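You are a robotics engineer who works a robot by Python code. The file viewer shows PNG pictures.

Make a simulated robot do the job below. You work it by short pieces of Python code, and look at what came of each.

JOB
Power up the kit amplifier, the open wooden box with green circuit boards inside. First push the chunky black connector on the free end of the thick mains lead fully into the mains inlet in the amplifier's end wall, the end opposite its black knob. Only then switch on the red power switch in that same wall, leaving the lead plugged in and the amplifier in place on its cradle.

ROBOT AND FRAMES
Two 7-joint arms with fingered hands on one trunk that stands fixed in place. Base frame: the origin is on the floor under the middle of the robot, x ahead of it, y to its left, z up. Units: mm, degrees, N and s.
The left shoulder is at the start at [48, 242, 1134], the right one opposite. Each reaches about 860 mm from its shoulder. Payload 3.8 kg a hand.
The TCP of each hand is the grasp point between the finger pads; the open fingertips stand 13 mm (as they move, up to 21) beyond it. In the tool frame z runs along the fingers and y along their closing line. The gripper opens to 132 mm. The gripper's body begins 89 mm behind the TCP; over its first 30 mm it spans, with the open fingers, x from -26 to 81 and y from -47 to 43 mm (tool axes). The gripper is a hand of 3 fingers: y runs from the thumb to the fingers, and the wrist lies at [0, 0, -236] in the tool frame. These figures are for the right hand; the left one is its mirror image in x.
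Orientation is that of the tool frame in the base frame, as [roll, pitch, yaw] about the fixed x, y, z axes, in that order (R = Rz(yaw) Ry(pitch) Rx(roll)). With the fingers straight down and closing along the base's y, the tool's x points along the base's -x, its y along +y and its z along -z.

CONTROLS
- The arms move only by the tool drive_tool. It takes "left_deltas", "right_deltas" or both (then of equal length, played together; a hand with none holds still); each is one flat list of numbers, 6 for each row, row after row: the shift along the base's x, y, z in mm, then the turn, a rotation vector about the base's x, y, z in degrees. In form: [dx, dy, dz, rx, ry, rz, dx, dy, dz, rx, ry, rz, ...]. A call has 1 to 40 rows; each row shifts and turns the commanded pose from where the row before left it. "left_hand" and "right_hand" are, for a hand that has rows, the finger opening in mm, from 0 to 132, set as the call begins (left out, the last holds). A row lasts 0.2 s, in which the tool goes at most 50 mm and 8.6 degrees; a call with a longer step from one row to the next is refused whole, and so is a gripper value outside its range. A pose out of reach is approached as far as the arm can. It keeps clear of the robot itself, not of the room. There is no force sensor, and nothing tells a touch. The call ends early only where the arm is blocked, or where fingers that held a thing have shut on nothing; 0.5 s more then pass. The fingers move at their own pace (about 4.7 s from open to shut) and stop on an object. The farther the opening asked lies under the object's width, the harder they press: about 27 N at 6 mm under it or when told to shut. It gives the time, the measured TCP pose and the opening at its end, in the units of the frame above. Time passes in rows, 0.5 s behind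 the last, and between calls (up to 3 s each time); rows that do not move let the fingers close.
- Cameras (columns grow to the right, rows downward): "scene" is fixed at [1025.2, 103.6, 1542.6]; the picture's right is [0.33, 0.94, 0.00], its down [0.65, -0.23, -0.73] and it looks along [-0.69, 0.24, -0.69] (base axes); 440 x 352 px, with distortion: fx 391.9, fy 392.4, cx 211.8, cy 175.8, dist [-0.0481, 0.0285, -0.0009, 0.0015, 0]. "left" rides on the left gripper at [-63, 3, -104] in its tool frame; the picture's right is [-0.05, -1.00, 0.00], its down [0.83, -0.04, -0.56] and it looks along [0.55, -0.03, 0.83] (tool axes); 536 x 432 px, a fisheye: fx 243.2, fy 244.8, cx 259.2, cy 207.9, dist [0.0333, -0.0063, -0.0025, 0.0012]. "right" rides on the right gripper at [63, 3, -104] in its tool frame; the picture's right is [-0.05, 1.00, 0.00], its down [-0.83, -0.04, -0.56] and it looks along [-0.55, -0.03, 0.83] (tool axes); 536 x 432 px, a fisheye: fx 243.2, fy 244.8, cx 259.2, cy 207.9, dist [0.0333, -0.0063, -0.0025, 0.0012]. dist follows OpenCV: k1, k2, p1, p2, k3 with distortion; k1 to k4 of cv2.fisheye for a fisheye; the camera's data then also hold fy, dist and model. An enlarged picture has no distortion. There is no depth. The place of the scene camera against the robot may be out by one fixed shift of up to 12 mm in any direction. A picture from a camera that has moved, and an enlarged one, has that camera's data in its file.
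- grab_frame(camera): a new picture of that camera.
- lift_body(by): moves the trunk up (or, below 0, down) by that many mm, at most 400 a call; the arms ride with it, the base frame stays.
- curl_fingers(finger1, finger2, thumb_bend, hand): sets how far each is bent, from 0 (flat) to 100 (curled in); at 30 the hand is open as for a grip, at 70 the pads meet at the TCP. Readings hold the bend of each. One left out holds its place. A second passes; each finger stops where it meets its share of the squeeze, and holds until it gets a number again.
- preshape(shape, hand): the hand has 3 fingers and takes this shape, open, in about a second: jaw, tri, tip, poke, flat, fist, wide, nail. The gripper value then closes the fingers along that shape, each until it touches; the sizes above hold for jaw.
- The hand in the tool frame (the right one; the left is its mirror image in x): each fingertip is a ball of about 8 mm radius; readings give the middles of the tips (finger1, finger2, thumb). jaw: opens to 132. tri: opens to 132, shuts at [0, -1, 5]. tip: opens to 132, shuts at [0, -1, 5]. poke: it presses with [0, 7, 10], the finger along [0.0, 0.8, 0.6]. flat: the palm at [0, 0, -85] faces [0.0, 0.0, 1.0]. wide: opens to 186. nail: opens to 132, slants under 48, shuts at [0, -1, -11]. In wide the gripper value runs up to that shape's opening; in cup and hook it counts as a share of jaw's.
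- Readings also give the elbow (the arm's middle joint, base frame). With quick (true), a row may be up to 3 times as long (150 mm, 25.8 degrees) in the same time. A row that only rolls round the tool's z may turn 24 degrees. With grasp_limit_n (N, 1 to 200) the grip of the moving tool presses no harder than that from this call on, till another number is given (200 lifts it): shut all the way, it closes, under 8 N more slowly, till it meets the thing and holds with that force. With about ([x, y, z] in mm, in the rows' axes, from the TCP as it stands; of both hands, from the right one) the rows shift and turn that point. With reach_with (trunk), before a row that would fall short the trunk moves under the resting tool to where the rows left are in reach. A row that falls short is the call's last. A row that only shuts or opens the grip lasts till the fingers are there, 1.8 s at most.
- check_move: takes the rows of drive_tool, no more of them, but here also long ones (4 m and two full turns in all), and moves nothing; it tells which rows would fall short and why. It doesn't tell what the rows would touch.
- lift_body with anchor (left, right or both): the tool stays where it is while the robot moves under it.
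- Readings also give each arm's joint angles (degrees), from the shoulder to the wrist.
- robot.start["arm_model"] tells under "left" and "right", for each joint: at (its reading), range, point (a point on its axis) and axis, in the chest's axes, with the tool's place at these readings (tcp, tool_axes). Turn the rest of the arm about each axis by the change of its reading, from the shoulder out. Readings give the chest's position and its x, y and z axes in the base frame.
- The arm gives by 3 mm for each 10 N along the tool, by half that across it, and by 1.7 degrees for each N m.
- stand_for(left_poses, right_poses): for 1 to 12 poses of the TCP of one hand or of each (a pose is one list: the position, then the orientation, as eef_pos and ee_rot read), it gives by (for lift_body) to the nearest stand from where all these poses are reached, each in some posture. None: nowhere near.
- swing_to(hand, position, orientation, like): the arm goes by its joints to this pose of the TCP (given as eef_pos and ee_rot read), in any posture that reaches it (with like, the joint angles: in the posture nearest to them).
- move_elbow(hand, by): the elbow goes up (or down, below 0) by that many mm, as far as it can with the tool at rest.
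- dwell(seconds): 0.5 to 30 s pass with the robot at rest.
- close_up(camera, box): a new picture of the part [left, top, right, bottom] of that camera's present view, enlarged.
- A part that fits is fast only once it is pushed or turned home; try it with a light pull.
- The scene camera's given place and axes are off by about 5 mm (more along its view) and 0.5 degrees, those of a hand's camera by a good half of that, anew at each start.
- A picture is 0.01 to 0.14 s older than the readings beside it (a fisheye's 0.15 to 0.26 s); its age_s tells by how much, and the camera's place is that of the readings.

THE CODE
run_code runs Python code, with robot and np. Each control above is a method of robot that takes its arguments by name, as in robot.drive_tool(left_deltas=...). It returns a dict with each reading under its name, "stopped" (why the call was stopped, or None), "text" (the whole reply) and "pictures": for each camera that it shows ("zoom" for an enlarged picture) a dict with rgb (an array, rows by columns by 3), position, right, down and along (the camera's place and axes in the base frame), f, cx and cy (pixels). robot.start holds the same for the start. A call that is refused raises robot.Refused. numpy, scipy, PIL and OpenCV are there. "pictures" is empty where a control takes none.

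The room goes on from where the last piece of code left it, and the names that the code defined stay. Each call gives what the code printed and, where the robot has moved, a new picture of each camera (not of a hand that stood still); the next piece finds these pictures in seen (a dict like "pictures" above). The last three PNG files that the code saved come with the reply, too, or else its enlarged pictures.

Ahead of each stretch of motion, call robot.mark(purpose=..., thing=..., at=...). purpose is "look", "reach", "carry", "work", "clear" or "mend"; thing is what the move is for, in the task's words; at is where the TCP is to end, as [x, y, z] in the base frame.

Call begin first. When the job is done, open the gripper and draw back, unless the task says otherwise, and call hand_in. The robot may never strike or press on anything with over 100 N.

Request:
begin()

```text
The code runs in /workdir/runs/start0.
time: 0.0
left_eef_pos: [293.0, 326.3, 1183.0]
left_ee_rot: [180.0, 0.0, 179.9]
left_opening: 132.0
left_shape: jaw
left_bend: [30.0, 30.0, 30.0]
left_fingertips: [[-11.6, 73.8, 4.5], [12.2, 74.1, 5.0], [0.2, -75.4, 3.6]]
left_joint angles: [33.8, 123.7, 21.6, 114.4, -43.2, 105.1, -47.0]
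left_elbow: [74.6, 506.3, 1323.6]
right_eef_pos: [366.7, 63.8, 1106.5]
right_ee_rot: [179.9, 0.1, 179.9]
right_opening: 131.8
right_shape: jaw
right_bend: [30.0, 30.0, 30.0]
right_fingertips: [[12.6, 73.8, 4.8], [-12.4, 74.2, 4.7], [-0.8, -75.7, 4.1]]
right_joint angles: [121.7, 29.3, -58.0, 94.6, 107.7, -106.1, 6.8]
right_elbow: [370.9, -221.6, 1251.1]
trunk travel left (down, up): [-436.0, 46.0]
chest position: [16.2, -0.6, 1139.7]
chest axes: [[0.9509, 0.0, -0.3095], [0.0, 1.0, 0.0], [0.3095, 0.0, 0.9509]]
at 0 s; pictures: scene, right, left
```

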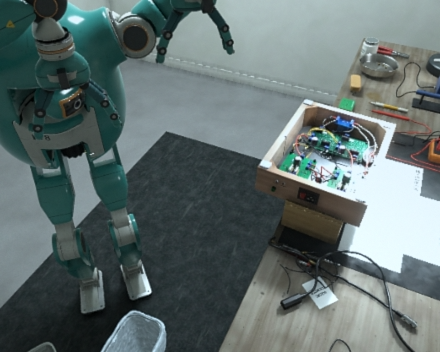

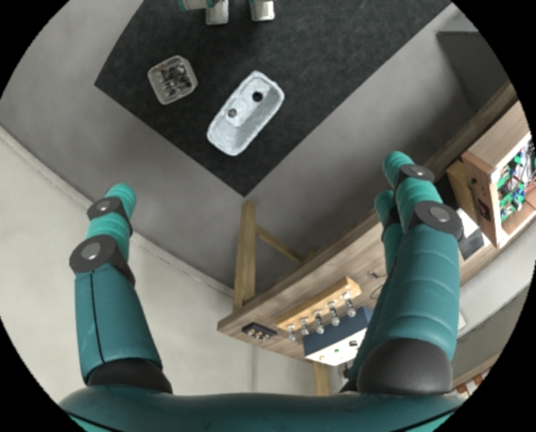

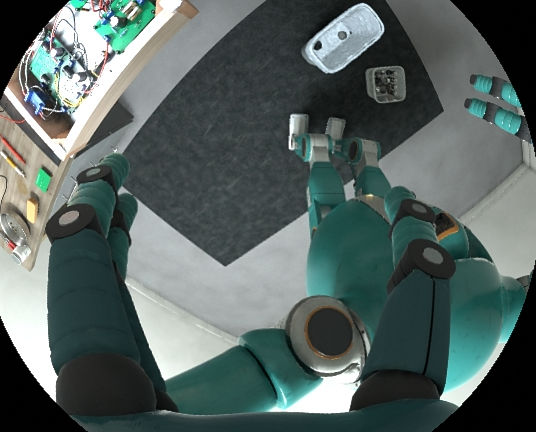

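```python
print(robot.start.keys())
print(robot.start['arm_model'])
for k,v in robot.start['pictures'].items():
    print(k,{a:b for a,b in v.items() if a!='rgb'})
z1=robot.close_up(camera='scene',box=[250,160,350,240])
z2=robot.close_up(camera='scene',box=[260,240,370,328])
z3=robot.close_up(camera='scene',box=[230,90,440,352])
for z in (z1,z2,z3): print({a:(b if a!='rgb' else b.shape) for a,b in z['pictures']['zoom'].items()})
```

```text
dict_keys(['stopped', 'text', 'time', 'left_eef_pos', 'left_ee_rot', 'left_opening', 'left_shape', 'left_bend', 'left_fingertips', 'left_joint angles', 'left_elbow', 'right_eef_pos', 'right_ee_rot', 'right_opening', 'right_shape', 'right_bend', 'right_fingertips', 'right_joint angles', 'right_elbow', 'trunk travel left (down, up)', 'chest position', 'chest axes', 'pictures', 'arm_model'])
{'left': {'at': [33.8, 123.7, 21.58, 114.41, -43.22, 105.11, -46.97], 'range': [[-66.0, 170.0], [-23.0, 147.0], [-147.0, 147.0], [2.0, 144.0], [-164.0, 164.0], [-115.0, 115.0], [-172.0, 172.0]], 'point': [[20.0, 173.9, 0.0], [31.3, 241.9, 3.3], [16.1, 323.7, 52.5], [-2.6, 504.7, 189.4], [56.5, 460.6, 256.6], [175.9, 327.3, 351.0], [193.0, 327.3, 298.7]], 'axis': [[0.0, -0.9553, -0.2955], [0.831, -0.1644, 0.5314], [0.1581, -0.8462, -0.5089], [0.8016, 0.4109, -0.4343], [-0.5904, 0.6587, -0.4664], [0.6488, 0.7311, 0.2112], [-0.3096, 0.0001, 0.9509]], 'slides': [False, False, False, False, False, False, False], 'tcp': [249.1, 327.3, 126.2], 'tool_axes': [[-0.9509, -0.0001, -0.3096], [0.0, 1.0, -0.0001], [0.3096, -0.0001, -0.9509]]}, 'right': {'at': [121.69, 29.35, -58.03, 94.61, 107.67, -106.06, 6.85], 'range': [[-66.0, 170.0], [-23.0, 147.0], [-147.0, 147.0], [2.0, 144.0], [-164.0, 164.0], [-115.0, 115.0], [-172.0, 172.0]], 'point': [[20.0, -173.9, 0.0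], [37.4, -233.7, 29.7], [117.8, -238.5, 83.2], [301.8, -221.5, 216.1], [307.7, -129.8, 254.9], [268.7, 63.3, 301.4], [285.7, 63.3, 249.1]], 'axis': [[0.0, -0.9553, 0.2955], [0.5253, -0.2515, -0.8129], [0.8318, -0.0494, 0.5529], [-0.5406, -0.2984, 0.7866], [-0.1926, 0.954, 0.2296], [0.9444, 0.1167, 0.3073], [0.3093, 0.0013, -0.951]], 'slides': [False, False, False, False, False, False, False], 'tcp': [341.8, 63.6, 76.6], 'tool_axes': [[-0.951, 0.0025, -0.3093], [0.002, 1.0, 0.002], [0.3093, 0.0013, -0.951]]}}
scene {'position': array([1025.2,  103.6, 1542.6]), 'right': array([0.334 , 0.9426, 0.    ]), 'down': array([ 0.6475, -0.2294, -0.7267]), 'along': array([-0.685 ,  0.2428, -0.6869]), 'f': 391.9, 'cx': 211.8, 'cy': 175.8, 'fy': 392.4, 'dist': array([-0.0481,  0.0285, -0.0009,  0.0015,  0.    ]), 'model': 'radial', 'age_s': 0.082}
right {'position': array([ 304.1,   66.6, 1211.1]), 'right': array([5.460e-02, 9.985e-01, 7.000e-04]), 'down': array([ 0.8302, -0.0458,  0.5556]), 'along': array([ 0.5548, -0.0297, -0.8315]), 'f': 243.2, 'cx': 259.2, 'cy': 207.9, 'fy': 244.8, 'dist': array([ 0.0333, -0.0063, -0.0025,  0.0012]), 'model': 'fisheye', 'age_s': 0.213}
left {'position': array([ 356.1,  330.6, 1287.5]), 'right': array([ 0.053 , -0.9985, -0.0016]), 'down': array([-0.831 , -0.045 ,  0.5545]), 'along': array([-0.5538, -0.028 , -0.8322]), 'f': 243.2, 'cx': 259.2, 'cy': 207.9, 'fy': 244.8, 'dist': array([ 0.0333, -0.0063, -0.0025,  0.0012]), 'model': 'fisheye', 'age_s': 0.21}
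{'position': array([1025.2,  103.6, 1542.6]), 'right': array([0.334 , 0.9426, 0.    ]), 'down': array([ 0.6475, -0.2294, -0.7267]), 'along': array([-0.685 ,  0.2428, -0.6869]), 'f': 1710.7, 'cx': -166.7, 'cy': 68.7, 'age_s': 0.082, 'rgb': (351, 440, 3)}
{'position': array([1025.2,  103.6, 1542.6]), 'right': array([0.334 , 0.9426, 0.    ]), 'down': array([ 0.6475, -0.2294, -0.7267]), 'along': array([-0.685 ,  0.2428, -0.6869]), 'f': 1531.5, 'cx': -186.8, 'cy': -251.1, 'age_s': 0.082, 'rgb': (351, 440, 3)}
{'position': array([1025.2,  103.6, 1542.6]), 'right': array([0.334 , 0.9426, 0.    ]), 'down': array([ 0.6475, -0.2294, -0.7267]), 'along': array([-0.685 ,  0.2428, -0.6869]), 'f': 517.0, 'cx': 131.3, 'cy': 114.1, 'age_s': 0.082, 'rgb': (351, 440, 3)}
at 0 s; pictures: 002_zoom.png, 003_zoom.png, 004_zoom.png
```

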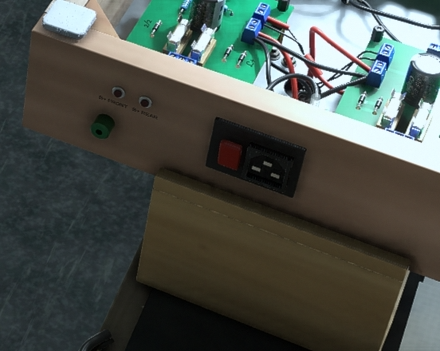

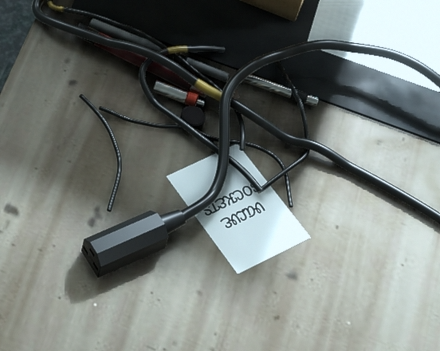

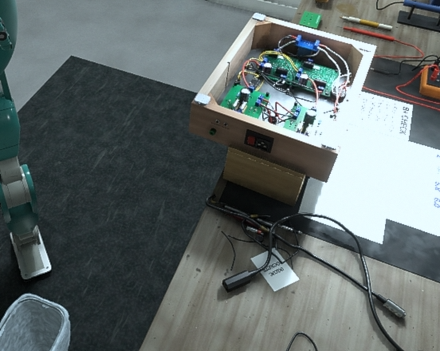

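```python
import cv2
from PIL import Image
from scipy.spatial.transform import Rotation as Rot
def ray(p,u,v):
    fy=p.get('fy',p['f'])
    K=np.array([[p['f'],0,p['cx']],[0,fy,p['cy']],[0,0,1.]])
    pt=np.array([[[u,v]]],float)
    m=p.get('model')
    if m=='fisheye': x,y=cv2.fisheye.undistortPoints(pt,K,np.array(p['dist']))[0,0]
    elif m=='radial': x,y=cv2.undistortPoints(pt,K,np.array(p['dist']))[0,0]
    else: x,y=(u-p['cx'])/p['f'],(v-p['cy'])/fy
    d=x*np.array(p['right'])+y*np.array(p['down'])+np.array(p['along'])
    return np.array(p['position'],float),d/np.linalg.norm(d)
def proj(p,X):
    X=np.atleast_2d(np.array(X,float))-p['position']
    c=np.stack([X@p['right'],X@p['down'],X@p['along']],1)
    fy=p.get('fy',p['f'])
    K=np.array([[p['f'],0,p['cx']],[0,fy,p['cy']],[0,0,1.]])
    m=p.get('model')
    if m=='fisheye': return cv2.fisheye.projectPoints(c[None],np.zeros(3),np.zeros(3),K,np.array(p['dist']))[0][0]
    return cv2.projectPoints(c,np.zeros(3),np.zeros(3),K,np.array(p['dist']) if m=='radial' else None)[0][:,0]
def onz(p,u,v,z):
    o,d=ray(p,u,v); return o+d*(z-o[2])/d[2]
def tri(*rs):
    A=np.zeros((3,3));b=np.zeros(3)
    for o,d in rs:
        M=np.eye(3)-np.outer(d,d);A+=M;b+=M@o
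    X=np.linalg.solve(A,b)
    return X,[round(float(np.linalg.norm(np.cross(X-o,d))),1) for o,d in rs]
def zoom(cam,box,name=None,s=2):
    p=robot.close_up(camera=cam,box=box)['pictures']['zoom']
    if s!=1:
        p=dict(p); p['rgb']=cv2.resize(p['rgb'],None,fx=s,fy=s,interpolation=cv2.INTER_CUBIC)
        p['f']*=s; p['cx']=(p['cx']+.5)*s-.5; p['cy']=(p['cy']+.5)*s-.5
    if name: Image.fromarray(p['rgb']).save(name)
    return p
def gam(im,g=0.6): return (255*(im/255.)**g).astype(np.uint8)
np.set_printoptions(precision=2,suppress=True)
S0=robot.start['pictures']
sa=zoom('scene',[240,90,410,226],'a.png')
la=zoom('left',[0,0,220,176],'b.png')
ra=zoom('right',[400,100,536,280],'c.png')
```

```text
at 0 s; pictures: a.png, b.png, c.png
```

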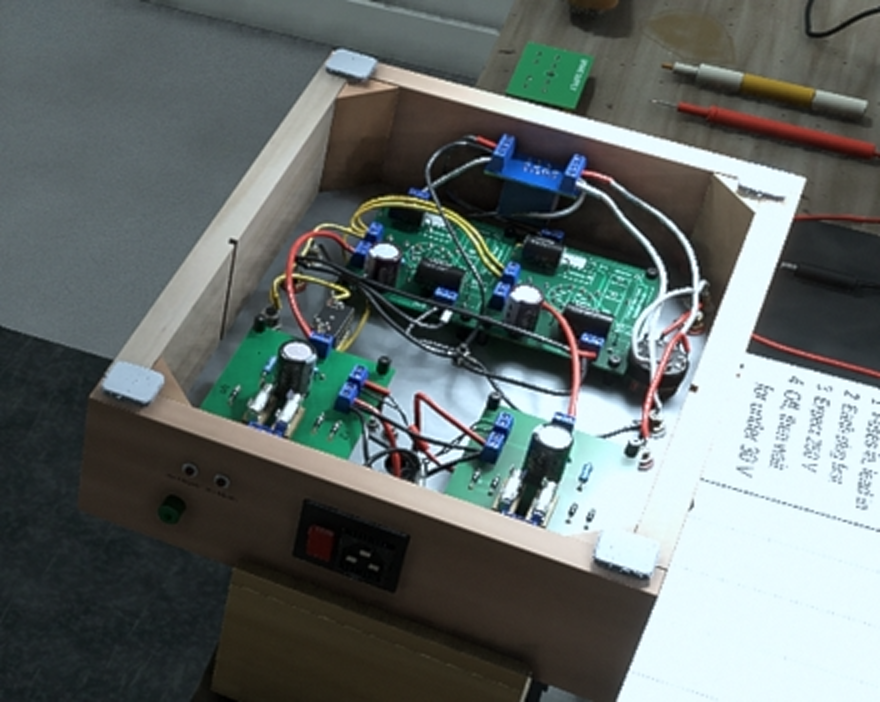

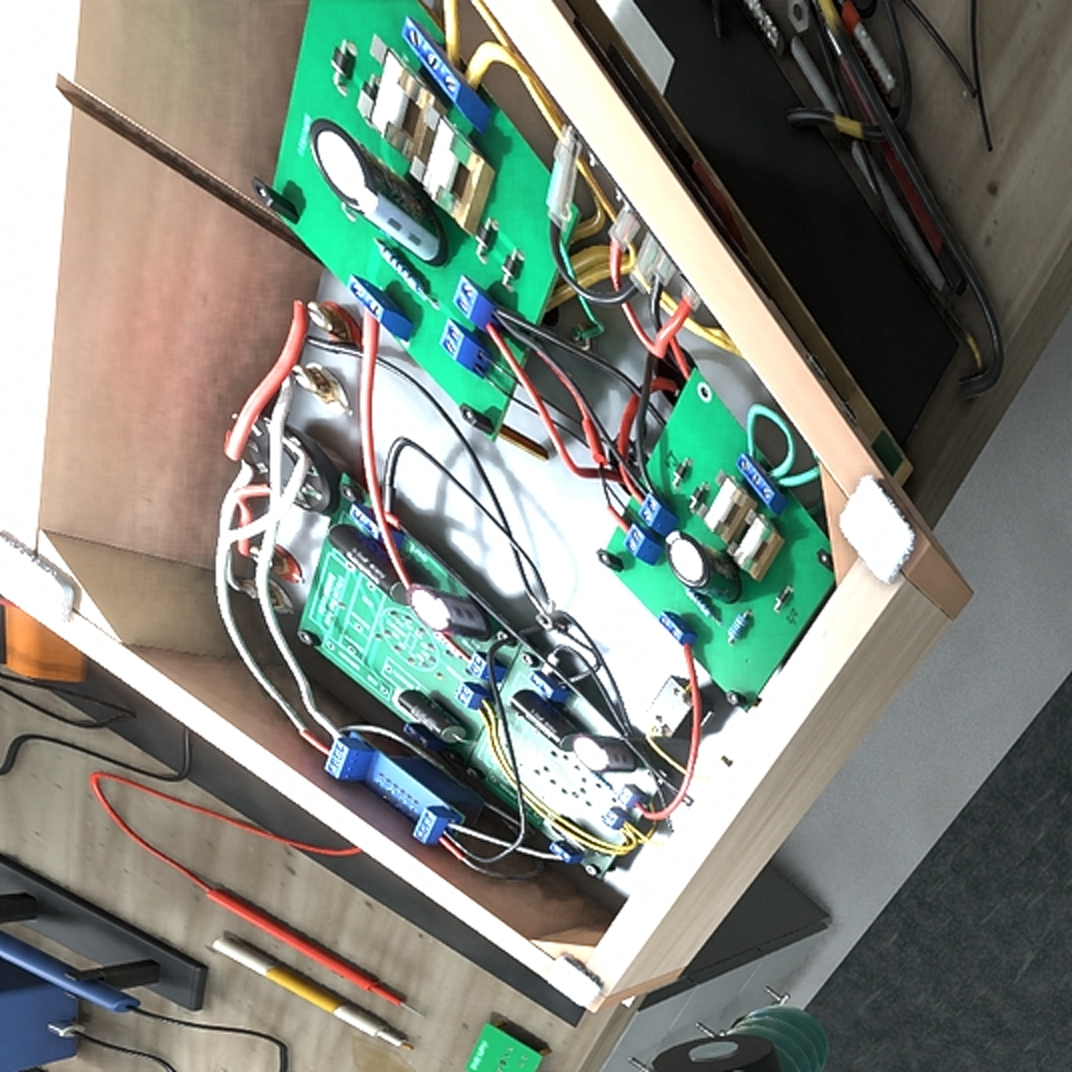

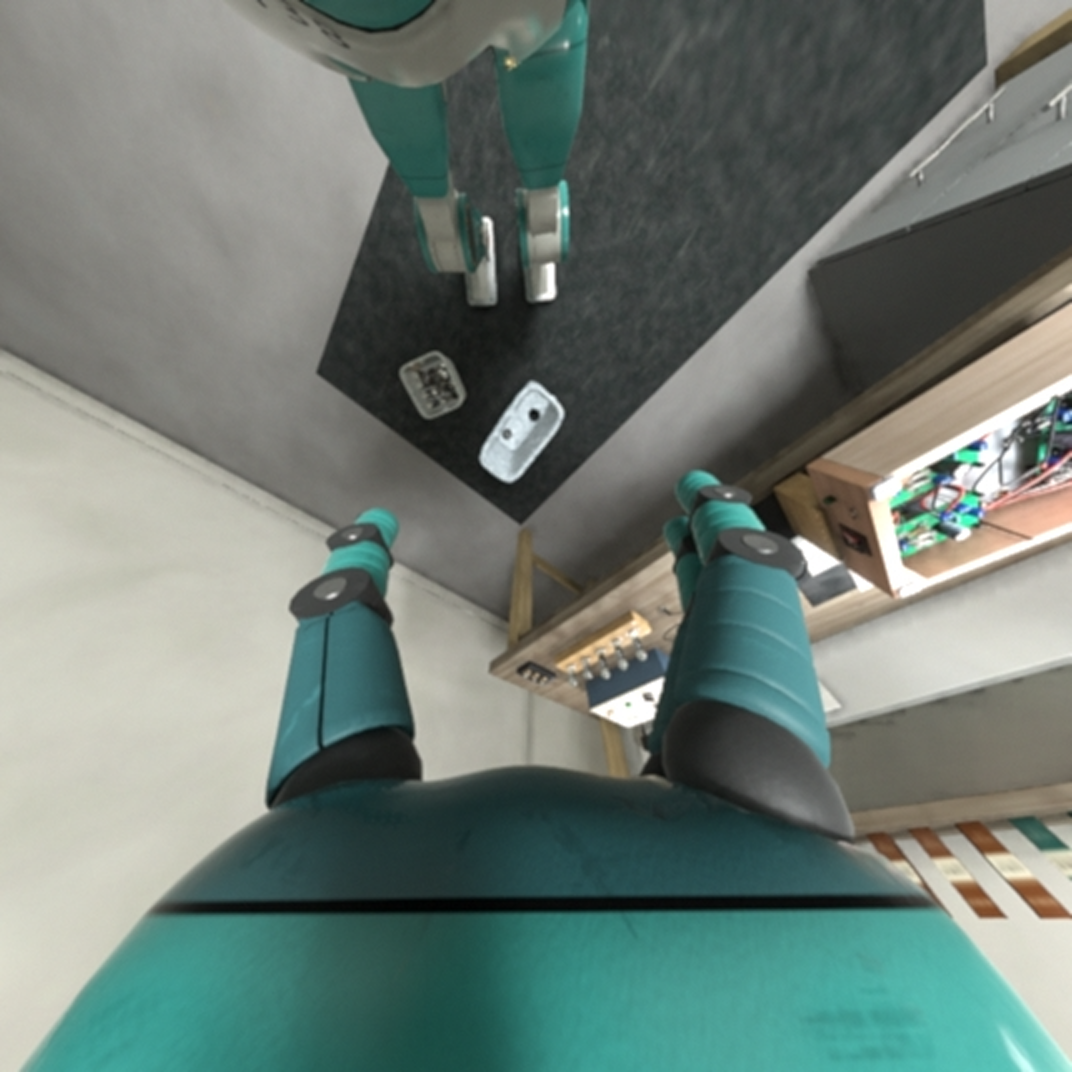

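```python
for p in (la,ra): print({a:(b if a!='rgb' else b.shape) for a,b in p.items()})
# corner: near-left top
print('corner top NL',tri(ray(sa,89,397),ray(la,972,594)))
print('foot NL',tri(ray(sa,134,380),ray(la,877,527)))
print('foot FL',tri(ray(sa,351,63),ray(la,577,980)))
print('cap1',tri(ray(sa,297,352),ray(la,686,556)))
print('cap2',tri(ray(sa,552,438),ray(la,338,160)))
print('cap3',tri(ray(sa,525,295),ray(la,430,608)))
print('pen tip',tri(ray(sa,662,66),ray(la,411,1047)))
print('probe tip',tri(ray(sa,679,107),ray(la,402,1001)))
ra=zoom('right',[440,140,520,260],'c.png')
print({a:(b if a!='rgb' else b.shape) for a,b in ra.items()})
sb=zoom('scene',[272,166,345,224],'a.png')
sc=zoom('scene',[262,268,335,326],'b.png')
```

```text
{'position': array([ 356.1,  330.6, 1287.5]), 'right': array([ 0.05, -1.  , -0.  ]), 'down': array([-0.83, -0.04,  0.55]), 'along': array([-0.55, -0.03, -0.83]), 'f': 532.8, 'cx': 1142.5, 'cy': 1142.5, 'age_s': 0.21, 'rgb': (1072, 1072, 3)}
{'position': array([ 304.1,   66.6, 1211.1]), 'right': array([0.05, 1.  , 0.  ]), 'down': array([ 0.83, -0.05,  0.56]), 'along': array([ 0.55, -0.03, -0.83]), 'f': 250.0, 'cx': 536.1, 'cy': 536.1, 'age_s': 0.213, 'rgb': (1072, 1072, 3)}
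corner top NL (array([428.73, 420.35, 937.3 ]), [5.4, 5.4])
foot NL (array([441.07, 444.65, 954.45]), [3.8, 3.8])
foot FL (array([239.03, 670.49, 952.7 ]), [7.1, 7.1])
cap1 (array([431.29, 535.61, 939.07]), [6.0, 6.0])
cap2 (array([521.49, 612.68, 942.09]), [7.1, 7.1])
cap3 (array([410.77, 676.68, 921.72]), [7.7, 7.7])
pen tip (array([ 117.82, 1004.48,  810.7 ]), [11.1, 11.1])
probe tip (array([161.62, 986.44, 808.3 ]), [9.9, 9.9])
{'position': array([ 304.1,   66.6, 1211.1]), 'right': array([0.05, 1.  , 0.  ]), 'down': array([ 0.83, -0.05,  0.56]), 'along': array([ 0.55, -0.03, -0.83]), 'f': 1191.2, 'cx': -1070.1, 'cy': 604.7, 'age_s': 0.213, 'rgb': (1072, 1072, 3)}
at 0 s; pictures: c.png, a.png, b.png
```

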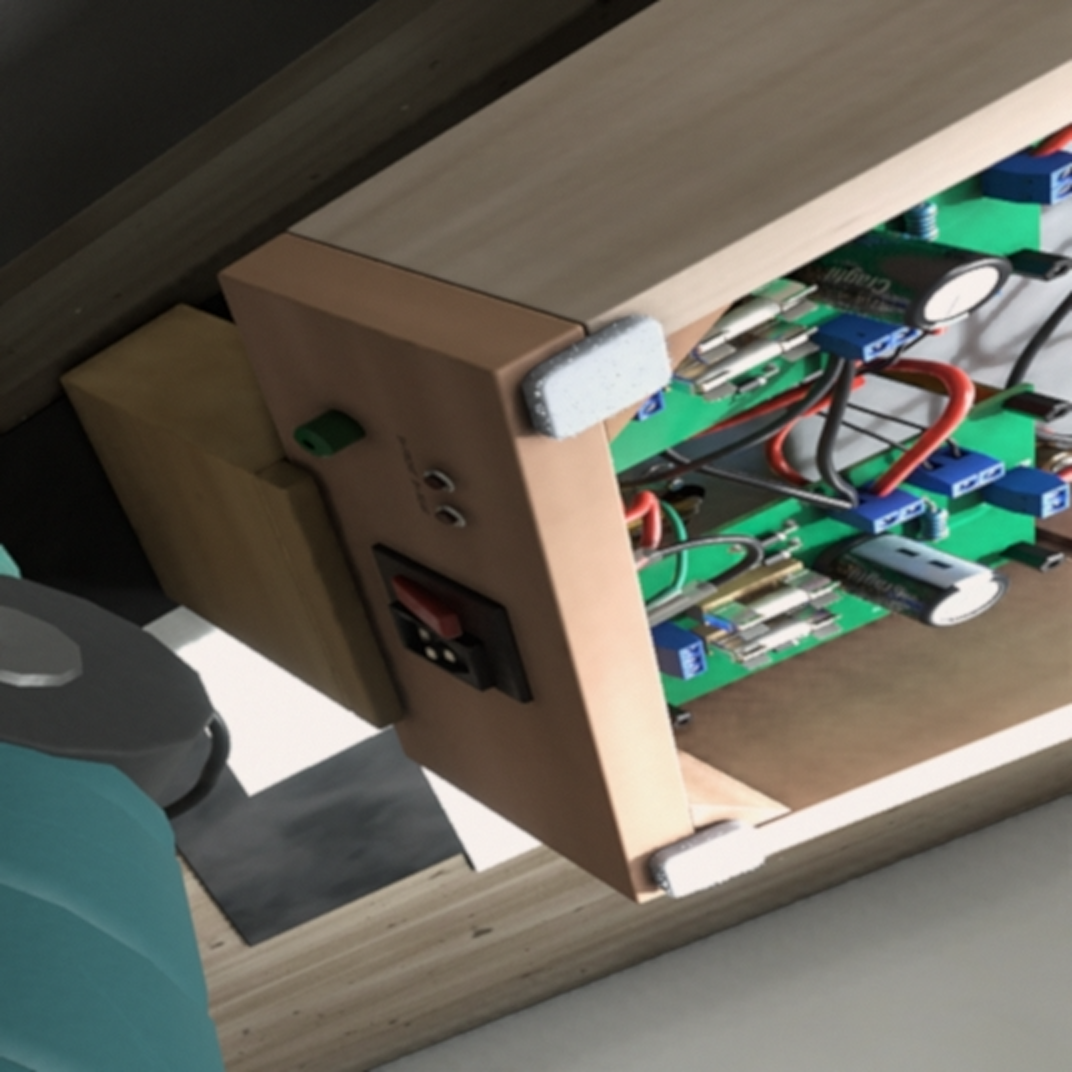

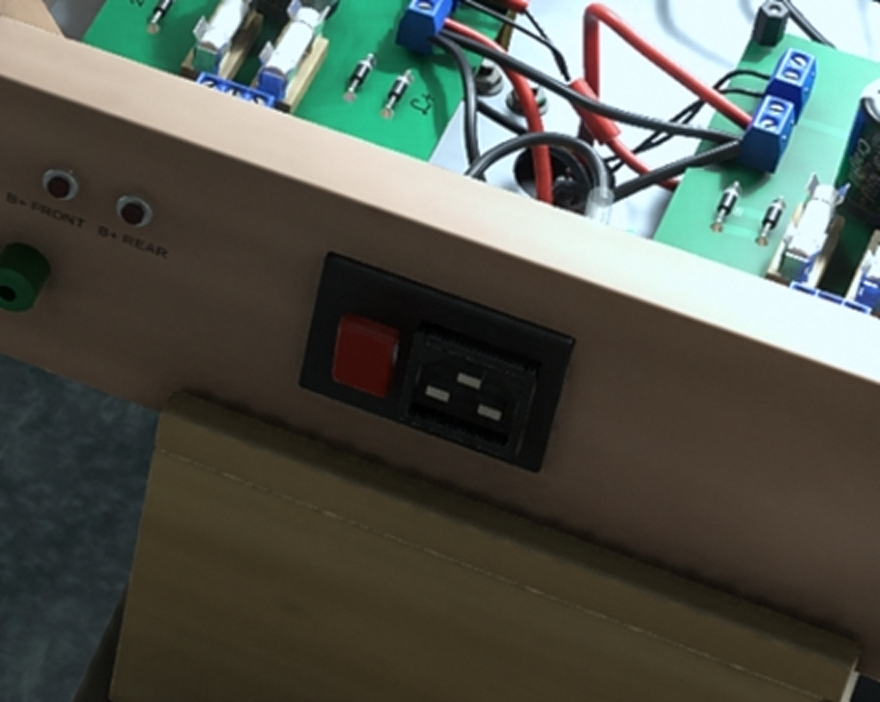

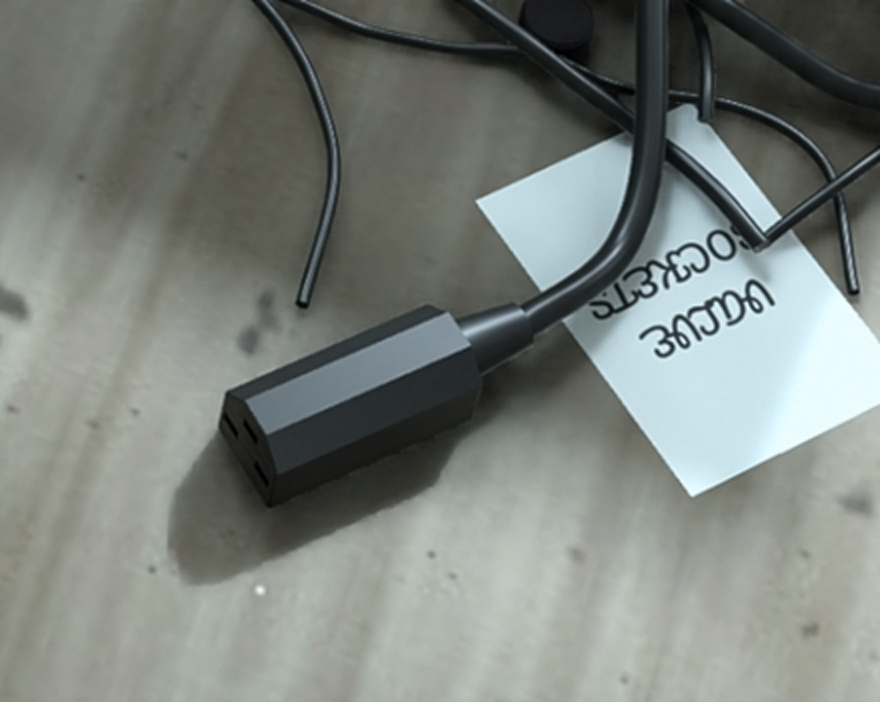

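```python
print('corner top NL',tri(ray(ra,497,371),ray(la,972,594)), tri(ray(ra,497,371),ray(sa,89,397)))
print('foot NL',tri(ray(ra,603,377),ray(la,877,527)),tri(ray(ra,603,377),ray(sa,134,380)))
print('cap1',tri(ray(ra,961,294),ray(la,686,556)),tri(ray(ra,961,294),ray(sa,297,352)))
print('cap2',tri(ray(ra,970,600),ray(la,338,160)),tri(ray(ra,970,600),ray(sa,552,438)))
print('corner top NR',tri(ray(ra,637,901),ray(sa,659,596)))
print('corner bot NL',tri(ray(ra,220,273),ray(sa,78,513)))
print('plate TL',tri(ray(ra,503,606),ray(sb,329,254)))
print('plate TR',tri(ray(ra,529,701),ray(sb,575,338)))
print('plate BL',tri(ray(ra,373,546),ray(sb,300,386)))
print('jack1',tri(ray(ra,435,481),ray(sb,59,186)))
print('jack2',tri(ray(ra,447,517),ray(sb,132,212)))
print('green',tri(ray(ra,311,440),ray(sb,7,293)))
print('pin top',tri(ray(ra,449,657),ray(sb,469,380)))
print('pin L',tri(ray(ra,424,636),ray(sb,437,394)))
print('pin R',tri(ray(ra,432,654),ray(sb,489,412)))
rb=zoom('right',[472,194,498,224],'c.png')
Image.fromarray(gam(rb['rgb'])).save('c.png')
sd=zoom('scene',[292,183,326,210],'a.png')
Image.fromarray(gam(sd['rgb'],.5)).save('a.png')
se=zoom('scene',[260,210,440,352],'b.png')
```

```text
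corner top NL (array([424.27, 408.31, 962.86]), [2.3, 2.3]) (array([434.5 , 424.45, 947.04]), [3.5, 3.5])
foot NL (array([439.23, 450.39, 950.98]), [3.7, 3.7]) (array([435.37, 445.28, 951.07]), [2.9, 2.9])
cap1 (array([430.4 , 546.69, 933.14]), [3.3, 3.3]) (array([426.13, 534.98, 935.68]), [4.1, 4.1])
cap2 (array([524.29, 630.15, 932.49]), [3.8, 3.8]) (array([516.26, 613.06, 936.21]), [4.1, 4.1])
corner top NR (array([621.54, 589.  , 948.24]), [2.6, 2.6])
corner bot NL (array([435.3 , 425.25, 874.2 ]), [3.8, 3.8])
plate TL (array([513.27, 491.71, 933.88]), [3.2, 3.2])
plate TR (array([548.18, 522.11, 934.51]), [2.6, 2.6])
plate BL (array([514.34, 490.93, 899.64]), [3.0, 3.0])
jack1 (array([475.34, 456.17, 927.86]), [3.0, 3.0])
jack2 (array([486.57, 465.72, 928.34]), [3.1, 3.1])
green (array([475.52, 448.45, 901.91]), [3.1, 3.1])
pin top (array([540.77, 507.44, 921.66]), [2.9, 2.9])
pin L (array([537.18, 504.07, 915.57]), [3.0, 3.0])
pin R (array([544.3 , 510.82, 915.54]), [3.0, 3.0])
at 0 s; pictures: c.png, a.png, b.png
```

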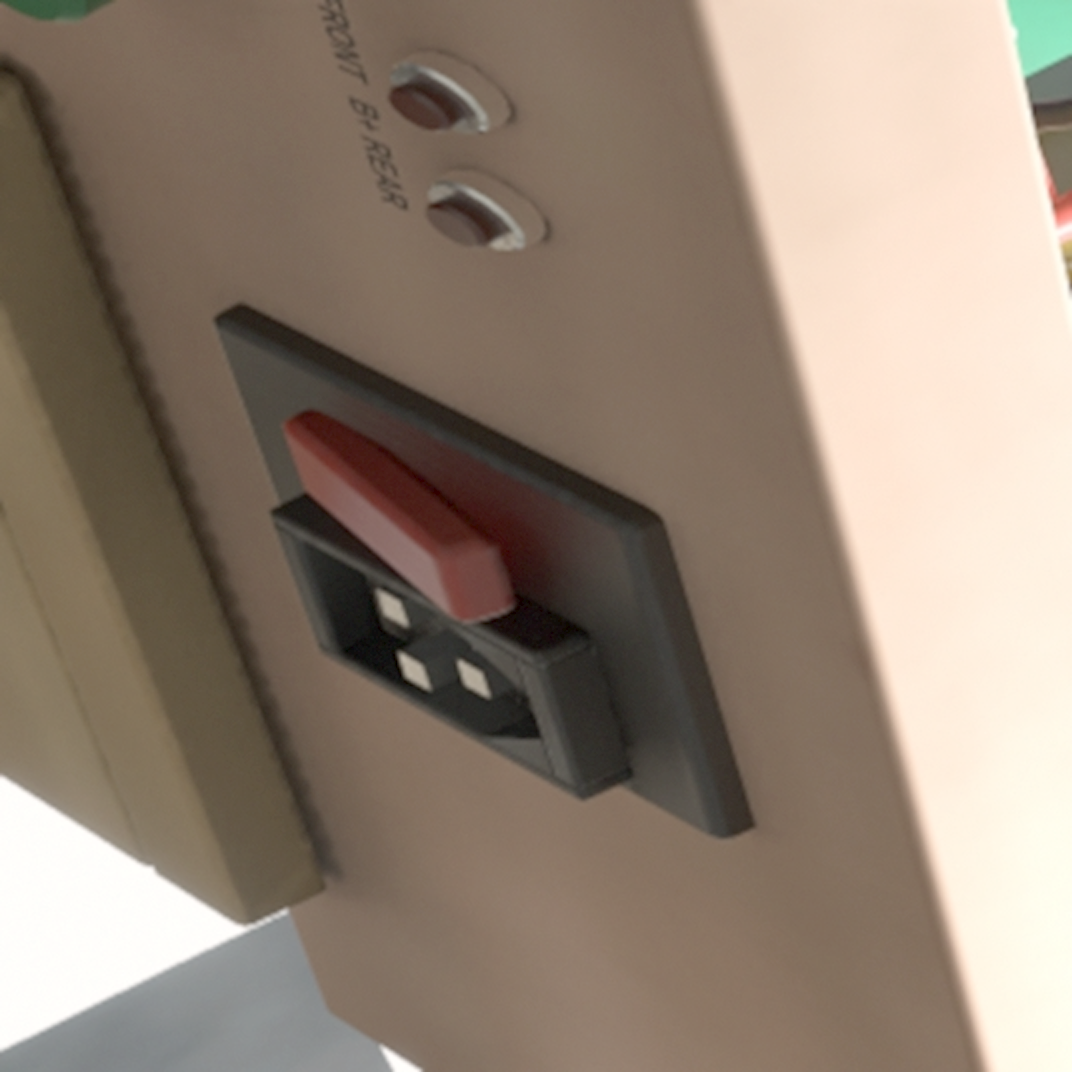

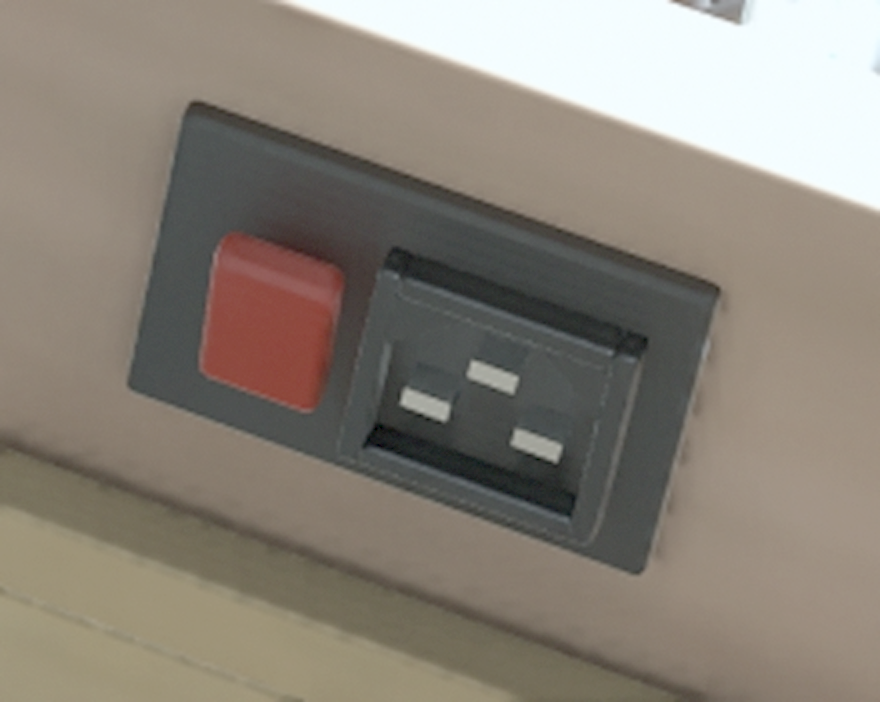

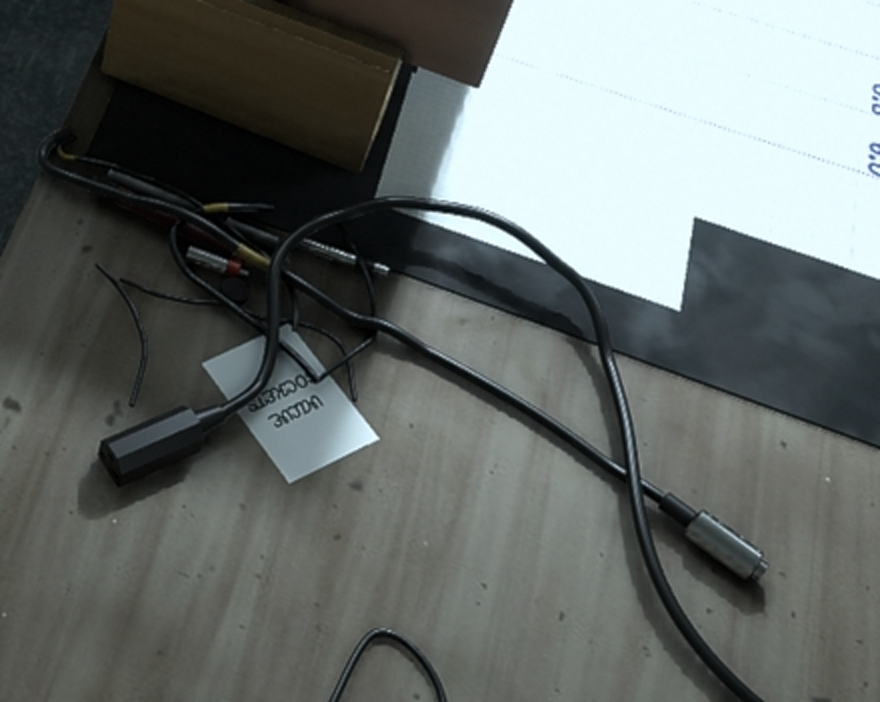

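```python
print('cradle bot L',tri(ray(ra,62,380),ray(se,102,74)))
print('paper corner',tri(ray(ra,248,797),ray(se,682,311)))
print('wire tip',tri(ray(la,989,150),ray(se,97,265)))
print('cable end',tri(ray(la,790,117),ray(se,273,207)))
for zt in (795,800,805):
    print(zt,'front bottom near',onz(sc,270,507,zt),'front bottom far',onz(sc,219,428,zt),'rear bottom near',onz(sc,474,417,zt))
    print('  top',onz(sc,244,400,zt+18),onz(sc,447,312,zt+18),onz(sc,228,391,zt+18),onz(sc,430,305,zt+18))
sf=zoom('scene',[276,286,312,314],'a.png')
Image.fromarray(gam(sf['rgb'],.5)).save('a.png')
lb=zoom('left',[130,0,210,50],'b.png')
```

```text
cradle bot L (array([502.22, 470.93, 799.47]), [2.9, 2.9])
paper corner (array([717.29, 653.57, 801.93]), [1.6, 1.6])
wire tip (array([608.77, 415.97, 803.7 ]), [3.8, 3.8])
cable end (array([609.63, 507.59, 808.38]), [4.3, 4.3])
795 front bottom near [706.64 374.05 795.  ] front bottom far [690.51 372.45 795.  ] rear bottom near [703.5  415.33 795.  ]
  top [695.34 372.35 813.  ] [692.21 413.1  813.  ] [692.93 370.53 813.  ] [690.03 410.97 813.  ]
800 front bottom near [708.77 372.24 800.  ] front bottom far [692.75 370.65 800.  ] rear bottom near [705.65 413.24 800.  ]
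  top [697.6  370.51 818.  ] [694.49 410.98 818.  ] [695.2 368.7 818. ] [692.33 408.87 818.  ]
805 front bottom near [710.9  370.43 805.  ] front bottom far [694.99 368.85 805.  ] rear bottom near [707.8  411.16 805.  ]
  top [699.86 368.66 823.  ] [696.77 408.86 823.  ] [697.48 366.87 823.  ] [694.63 406.76 823.  ]
at 0 s; pictures: a.png, b.png
```

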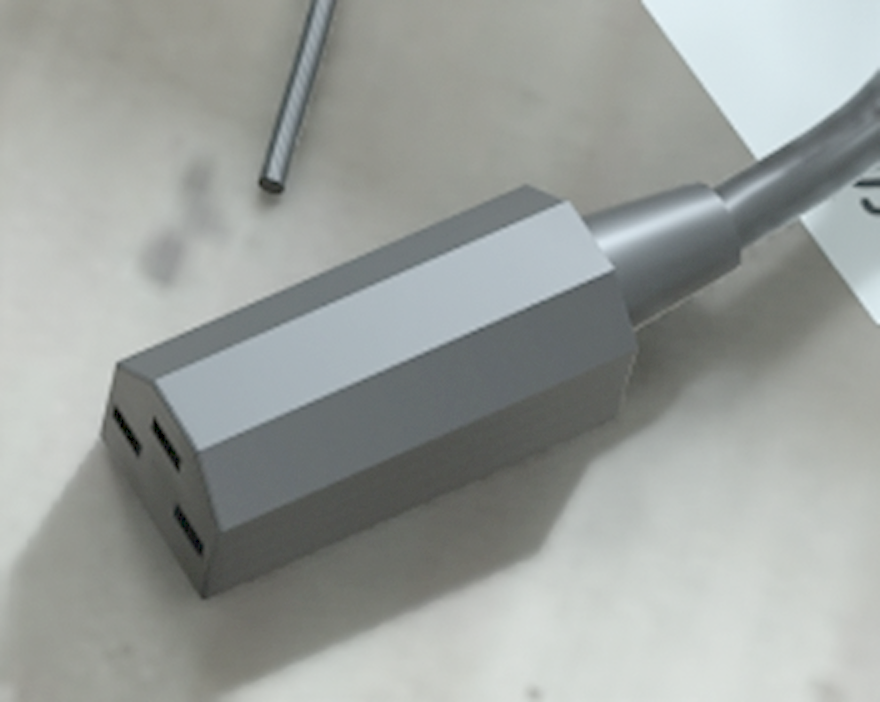

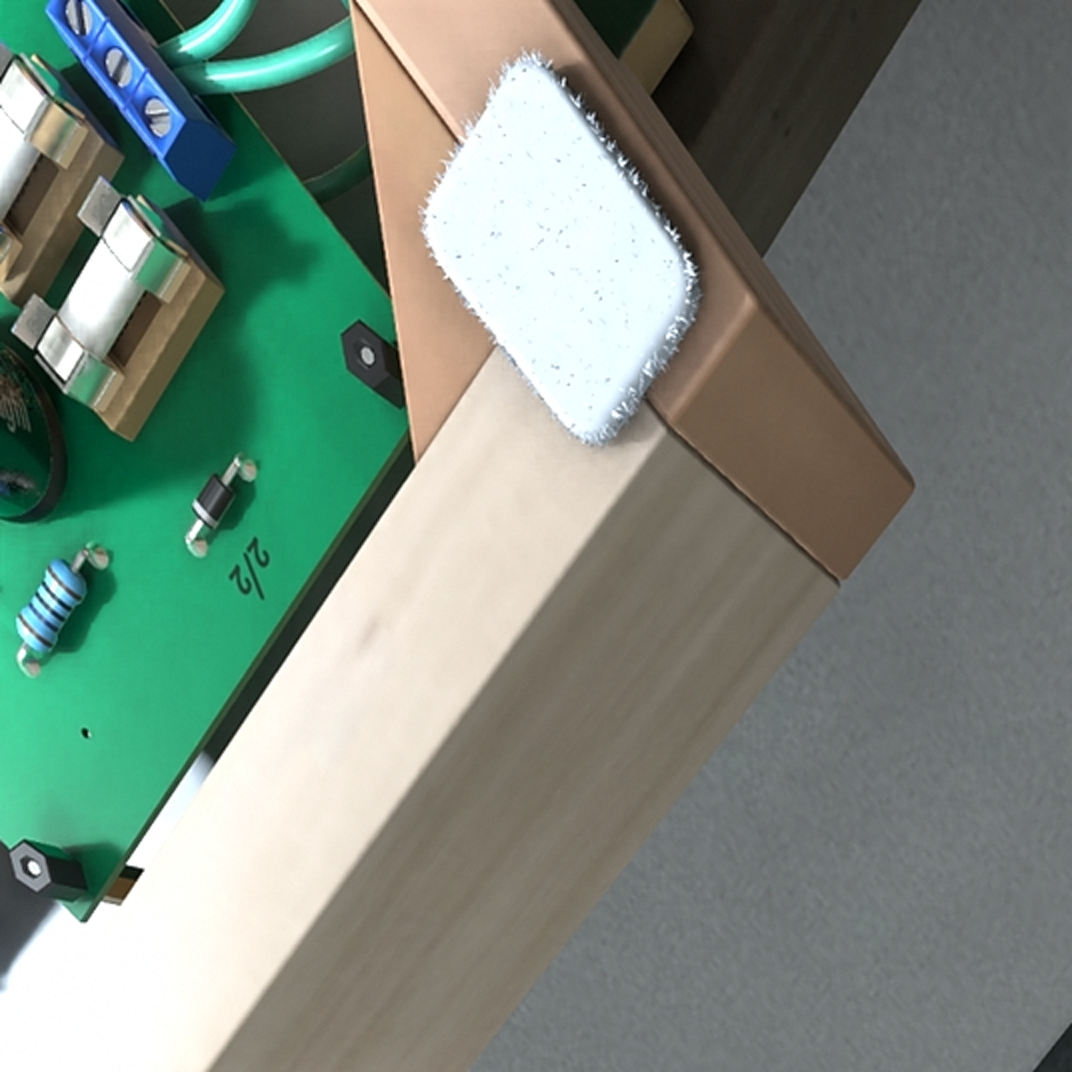

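```python
from scipy.optimize import least_squares
def plugverts(L,W,H,hs,wt):
    # plug frame: x forward (front face at 0), y left, z up from the bottom
    sec=[(W/2,0),(W/2,hs),(wt/2,H),(-wt/2,H),(-W/2,hs),(-W/2,0)]
    return np.array([(0,y,z) for y,z in sec]+[(-L,y,z) for y,z in sec],float)
obs_sf=np.array([(204,598),(221,529),(201,451),(158,379),(118,364),(102,438),(619,416),(637,348),(613,268),(568,201),(526,184)],float)
def f(q):
    V=plugverts(*q[3:8])[:11]
    X=Rot.from_euler('z',q[2],degrees=True).apply(V)+[q[0],q[1],800]
    return (proj(sf,X)-obs_sf).ravel()
r=least_squares(f,[700,371,-85,41,17,15,9,8]);print(r.x,np.abs(r.fun).max())
for n,a,b in [('pinT',(476,679),(492,376)),('pinL',(393,608),(426,404)),('pinR',(415,670),(536,445)),('rimBL',(273,514),(337,458)),('rimTR',(583,798),(640,357)),('rimTL',(547,661),(384,270)),('plTL',(645,527),(186,110)),('plTR',(724,836),(718,300)),('plBL',(217,320),(127,385)),('swTL',(440,556),(215,268)),('swTR',(462,620),(338,310)),('swBL',(286,426),(200,372))]:
    print(n,tri(ray(rb,*a),ray(sd,*b)))
def Rtool(head,lean=0,side=0):
    # head: heading of the connector's front = tool +x for the left hand
    R=Rot.from_euler('z',head,degrees=True)*Rot.from_euler('x',side,degrees=True)*Rot.from_euler('y',-lean,degrees=True)*Rot.from_euler('x',180,degrees=True)
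    return R
def eul(R): return R.as_euler('xyz',degrees=True)
def state(): 
    return robot.grab_frame(camera='scene')
def pose(st,h='left'): return np.array(st[h+'_eef_pos'],float),Rot.from_euler('xyz',st[h+'_ee_rot'],degrees=True)
def longrows(p0,R0,wps):
    out=[]
    for p,R in wps:
        out+=list(np.array(p,float)-p0)+list((R*R0.inv()).as_rotvec(degrees=True)); p0=np.array(p,float);R0=R
    return [float(x) for x in out]
p0,R0=pose(robot.start)
for lean in (0,):
    wps=[([620,380,1080],Rtool(230)),([698,398,900],Rtool(-86,lean)),([698,398,813],Rtool(-86,lean)),([690,400,900],Rtool(-86,lean)),([640,410,925],Rtool(-160,lean)),([590,450,925],Rtool(131.3,lean)),([553,492,925],Rtool(131.3,lean))]
    print(robot.check_move(left_deltas=longrows(p0,R0,wps))['text'])
    print(robot.stand_for(left_poses=[list(map(float,list(p)+list(eul(R)))) for p,R in wps[1:]])['text'])
```

```text
[700.71 371.28 -85.4   40.7   16.42  16.95  11.77   6.91] 4.575563038784821
pinT (array([540.5 , 507.63, 921.46]), [3.0, 3.0])
pinL (array([536.83, 504.5 , 915.29]), [2.9, 2.9])
pinR (array([544.19, 510.97, 915.28]), [2.9, 2.9])
rimBL (array([532.52, 500.17, 905.95]), [3.1, 3.1])
rimTR (array([548.82, 515.29, 928.84]), [2.6, 2.6])
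rimTL (array([532.41, 500.37, 929.24]), [3.1, 3.1])
plTL (array([514.02, 490.62, 934.66]), [3.3, 3.3])
plTR (array([549.16, 521.53, 934.26]), [2.8, 2.8])
plBL (array([514.46, 490.33, 900.26]), [2.9, 2.9])
swTL (array([523.66, 489.91, 924.87]), [3.4, 3.4])
swTR (array([531.35, 497.49, 924.32]), [3.2, 3.2])
swBL (array([521.14, 492.62, 907.97]), [3.0, 3.0])
left hand would fall short: row 1, 2, 3, 4, 5, 6, 7 (row 1: joint 2 at its end (1 is at the shoulder); short by 74.0 mm and 11.0 degrees; another posture of the arm reaches the last pose; with reach_with the robot looks for a place from which the rows are in reach)
left fingertips at the last pose, as now bent (base frame): [[617.0, 533.0, 920.0], [601.0, 551.0, 920.0], [497.0, 443.0, 921.0]]
by: None
at 0 s; pictures: scene
```

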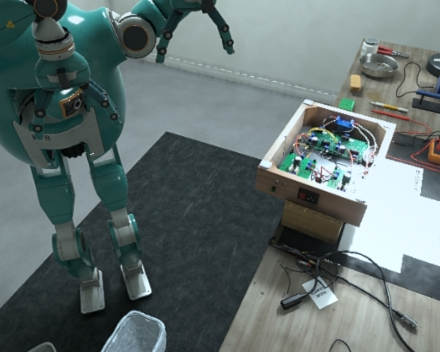

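```python
def P(p,R): return list(map(float,list(p)+list(eul(R))))
for name,p,h in (('pick',[698,398,813],-85.4),('ins',[553,492,925],131.3)):
  for flip in (0,180):
    for lean,side in ((0,0),(0,10),(0,20),(0,30),(0,-10),(20,0),(-20,0)):
        R=Rtool(h+flip,lean,side)
        print(name,flip,lean,side,R.as_matrix()[:,2],robot.stand_for(left_poses=[P(p,R)])['text'])
```

```text
pick 0 0 0 [-0. -0. -1.] by: None
pick 0 0 10 [ 0.17  0.01 -0.98] by: None
pick 0 0 20 [ 0.34  0.03 -0.94] by: -100.0
pick 0 0 30 [ 0.5   0.04 -0.87] by: -200.0
pick 0 0 -10 [-0.17 -0.01 -0.98] by: None
pick 0 20 0 [ 0.03 -0.34 -0.94] by: None
pick 0 -20 0 [-0.03  0.34 -0.94] by: None
pick 180 0 0 [ 0.  0. -1.] by: None
pick 180 0 10 [-0.17 -0.01 -0.98] by: None
pick 180 0 20 [-0.34 -0.03 -0.94] by: None
pick 180 0 30 [-0.5  -0.04 -0.87] by: None
pick 180 0 -10 [ 0.17  0.01 -0.98] by: None
pick 180 20 0 [-0.03  0.34 -0.94] by: None
pick 180 -20 0 [ 0.03 -0.34 -0.94] by: None
ins 0 0 0 [ 0.  0. -1.] by: -100.0
ins 0 0 10 [-0.13 -0.11 -0.98] by: None
ins 0 0 20 [-0.26 -0.23 -0.94] by: None
ins 0 0 30 [-0.38 -0.33 -0.87] by: None
ins 0 0 -10 [ 0.13  0.11 -0.98] by: -100.0
ins 0 20 0 [-0.23  0.26 -0.94] by: -100.0
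ins 0 -20 0 [ 0.23 -0.26 -0.94] by: -100.0
ins 180 0 0 [-0. -0. -1.] by: -100.0
ins 180 0 10 [ 0.13  0.11 -0.98] by: -100.0
ins 180 0 20 [ 0.26  0.23 -0.94] by: 0.0
ins 180 0 30 [ 0.38  0.33 -0.87] by: 0.0
ins 180 0 -10 [-0.13 -0.11 -0.98] by: None
ins 180 20 0 [ 0.23 -0.26 -0.94] by: -100.0
ins 180 -20 0 [-0.23  0.26 -0.94] by: -100.0
at 0 s; pictures: scene
```

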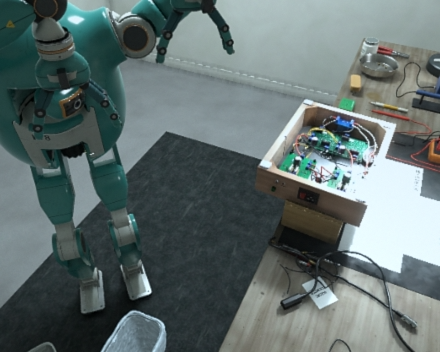

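```python
import time
t=time.time()
for x in (600,620,640,660,680):
    print(x,robot.stand_for(left_poses=[P([x,398,813],Rtool(-85.4))])['text'])
for s in (12,14,16,18,25):
    print('side',s,robot.stand_for(left_poses=[P([698,398,813],Rtool(-85.4,0,s))])['text'])
Rh=Rtool(-90,0,90)
print(Rh.as_matrix())
for z in (1150,1050,950,850,750,650):
    lo,hi=700,1100;last=None
    for i in range(6):
        m=(lo+hi)/2
        a=robot.stand_for(left_poses=[P([m,242,z],Rh)])['text']
        if 'None' in a: hi=m
        else: lo=m;last=a
    print(z,lo,last)
print(time.time()-t)
AM=robot.start['arm_model']
def fk(q,h='left',allp=False):
    m=AM[h];R=np.eye(3);t=np.zeros(3);pts=[]
    for i in range(7):
        a=np.array(m['axis'][i]);a/=np.linalg.norm(a);p=np.array(m['point'][i])
        pts.append(R@p+t)
        Ri=Rot.from_rotvec(a*np.radians(q[i]-m['at'][i])).as_matrix()
        t=R@(p-Ri@p)+t;R=R@Ri
    T=R@np.array(m['tcp'])+t;A=R@np.array(m['tool_axes']).T
    return (T,A,np.array(pts)) if allp else (T,A)
C0=np.array(robot.start['chest position']);CA0=np.array(robot.start['chest axes']).T
T,A=fk(AM['left']['at']);print(C0+CA0@T,CA0@A)
```

```text
600 by: -100.0
620 by: -100.0
640 by: -100.0
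660 by: None
680 by: None
side 12 by: -100.0
side 14 by: -100.0
side 16 by: -100.0
side 18 by: -100.0
side 25 by: -200.0
[[ 0. -0.  1.]
 [-1.  0.  0.]
 [ 0. -1. -0.]]
1150 887.5 by: -100.0
1050 906.25 by: -200.0
950 931.25 by: -300.0
850 956.25 by: -400.0
750 975.0 by: -400.0
650 968.75 by: -400.0
5.521732807159424
[ 292.13  326.7  1182.61] [[-1. -0.  0.]
 [-0.  1. -0.]
 [-0. -0. -1.]]
at 0 s; pictures: scene
```

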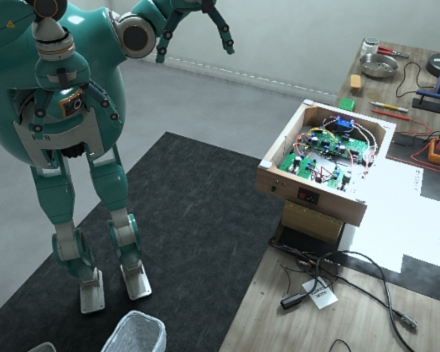

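```python
RG=np.array(AM['left']['range'])
def ik(p,R,C,CA,q0,w=0.002):
    Rm=R.as_matrix()
    def f(q):
        T,A=fk(q)
        return np.r_[C+CA@T-p,300*Rot.from_matrix(CA@A@Rm.T).as_rotvec(),w*(q-q0)]
    r=least_squares(f,np.clip(q0,RG[:,0]+1.1,RG[:,1]-1.1),bounds=(RG[:,0]+1,RG[:,1]-1))
    return r.x,np.linalg.norm(r.fun[:6])
q0=np.array([100,30,60,40,-80,90,0.])
for by in (-50,-100,-150,-200):
    C=C0+[-0.2*by,0,by];CA=Rot.from_euler('y',18-by*0.03,degrees=True).as_matrix()
    for side in (6,8,10,12):
        a=ik(np.array([698,397,817.]),Rtool(-85.4,0,side),C,CA,q0)
        b=ik(np.array([554.4,492,926.]),Rtool(131.3,0,side),C,CA,q0)
        print(by,side,a[0].round(0),round(a[1],1),b[0].round(0),round(b[1],1))
print('edge',onz(S0['scene'],268,248,800),onz(S0['scene'],218,350,800))
print('wire tip',onz(sf,272,186,801))
for uv in [(235,404),(268,370),(274,290),(290,240),(380,202),(480,215),(580,285),(620,410),(640,540),(700,650),(755,700)]:
    print(onz(se,*uv,805))
```

```text
-50 6 [ 99.  41. -76.  11. -84.  79.  -5.] 1.1 [  79.   68.  -27.   56. -108.  114. -139.] 0.0
-50 8 [  87.   38.   -7.   27. -149.   90.   -3.] 0.0 [  81.   68.  -30.   52. -106.  114. -140.] 0.0
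-50 10 [  83.   39.   -6.   35. -148.   92.   -1.] 0.0 [  84.   68.  -34.   48. -104.  114. -142.] 0.0
-50 12 [  79.   39.   -5.   41. -148.   92.    1.] 0.0 [  87.   67.  -38.   43. -102.  114. -144.] 0.0
-100 6 [  91.   41.   -8.   31. -148.   99.   -2.] 0.0 [ -64.  145.   85.   38.  112. -100.   34.] 0.0
-100 8 [  87.   41.   -7.   38. -147.  100.    0.] 0.0 [ -65.  146.   86.   34.  112. -102.   32.] 2.9
-100 10 [  84.   42.   -6.   43. -146.  100.    2.] 0.0 [  95.   74.  -50.   49.  -92.  114. -140.] 0.0
-100 12 [  82.   42.   -5.   48. -146.  100.    3.] 0.0 [  98.   73.  -55.   45.  -89.  114. -142.] 0.0
-150 6 [  94.   44.   -8.   38. -146.  106.    0.] 0.0 [ 105.   80.  -58.   55.  -87.  114. -137.] 0.0
-150 8 [  91.   44.   -7.   43. -145.  106.    2.] 0.0 [ 108.   79.  -63.   52.  -84.  114. -138.] 0.0
-150 10 [  88.   45.   -6.   48. -144.  106.    3.] 0.0 [ 111.   78.  -70.   48.  -81.  114. -141.] 0.0
-150 12 [  86.   45.   -5.   52. -144.  106.    5.] 0.0 [ 114.   77.  -76.   43.  -77.  114. -143.] 0.0
-200 6 [  99.   46.   -9.   40. -145.  112.    1.] 0.0 [ 124.   82.  -81.   52.  -78.  114. -139.] 0.0
-200 8 [  96.   47.   -8.   45. -144.  112.    3.] 0.0 [ 127.   80.  -87.   48.  -74.  114. -141.] 0.0
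-200 10 [  93.   48.   -7.   50. -143.  112.    4.] 0.0 [ 130.   78.  -95.   43.  -70.  114. -144.] 0.0
-200 12 [  91.   48.   -6.   54. -143.  112.    5.] 0.0 [ 133.   76. -104.   38.  -64.  114. -147.] 0.0
edge [557.06 407.44 800.  ] [739.57 217.07 800.  ]
wire tip [676.91 394.84 801.  ]
[693.06 435.73 805.  ]
[683.33 457.75 805.  ]
[648.34 481.42 805.  ]
[627.08 502.48 805.  ]
[622.59 553.97 805.  ]
[644.75 594.32 805.  ]
[692.71 614.59 805.  ]
[751.21 591.27 805.  ]
[802.84 561.17 805.  ]
[848.11 554.   805.  ]
[871.   561.01 805.  ]
at 0 s; pictures: none, as the robot has not moved
```

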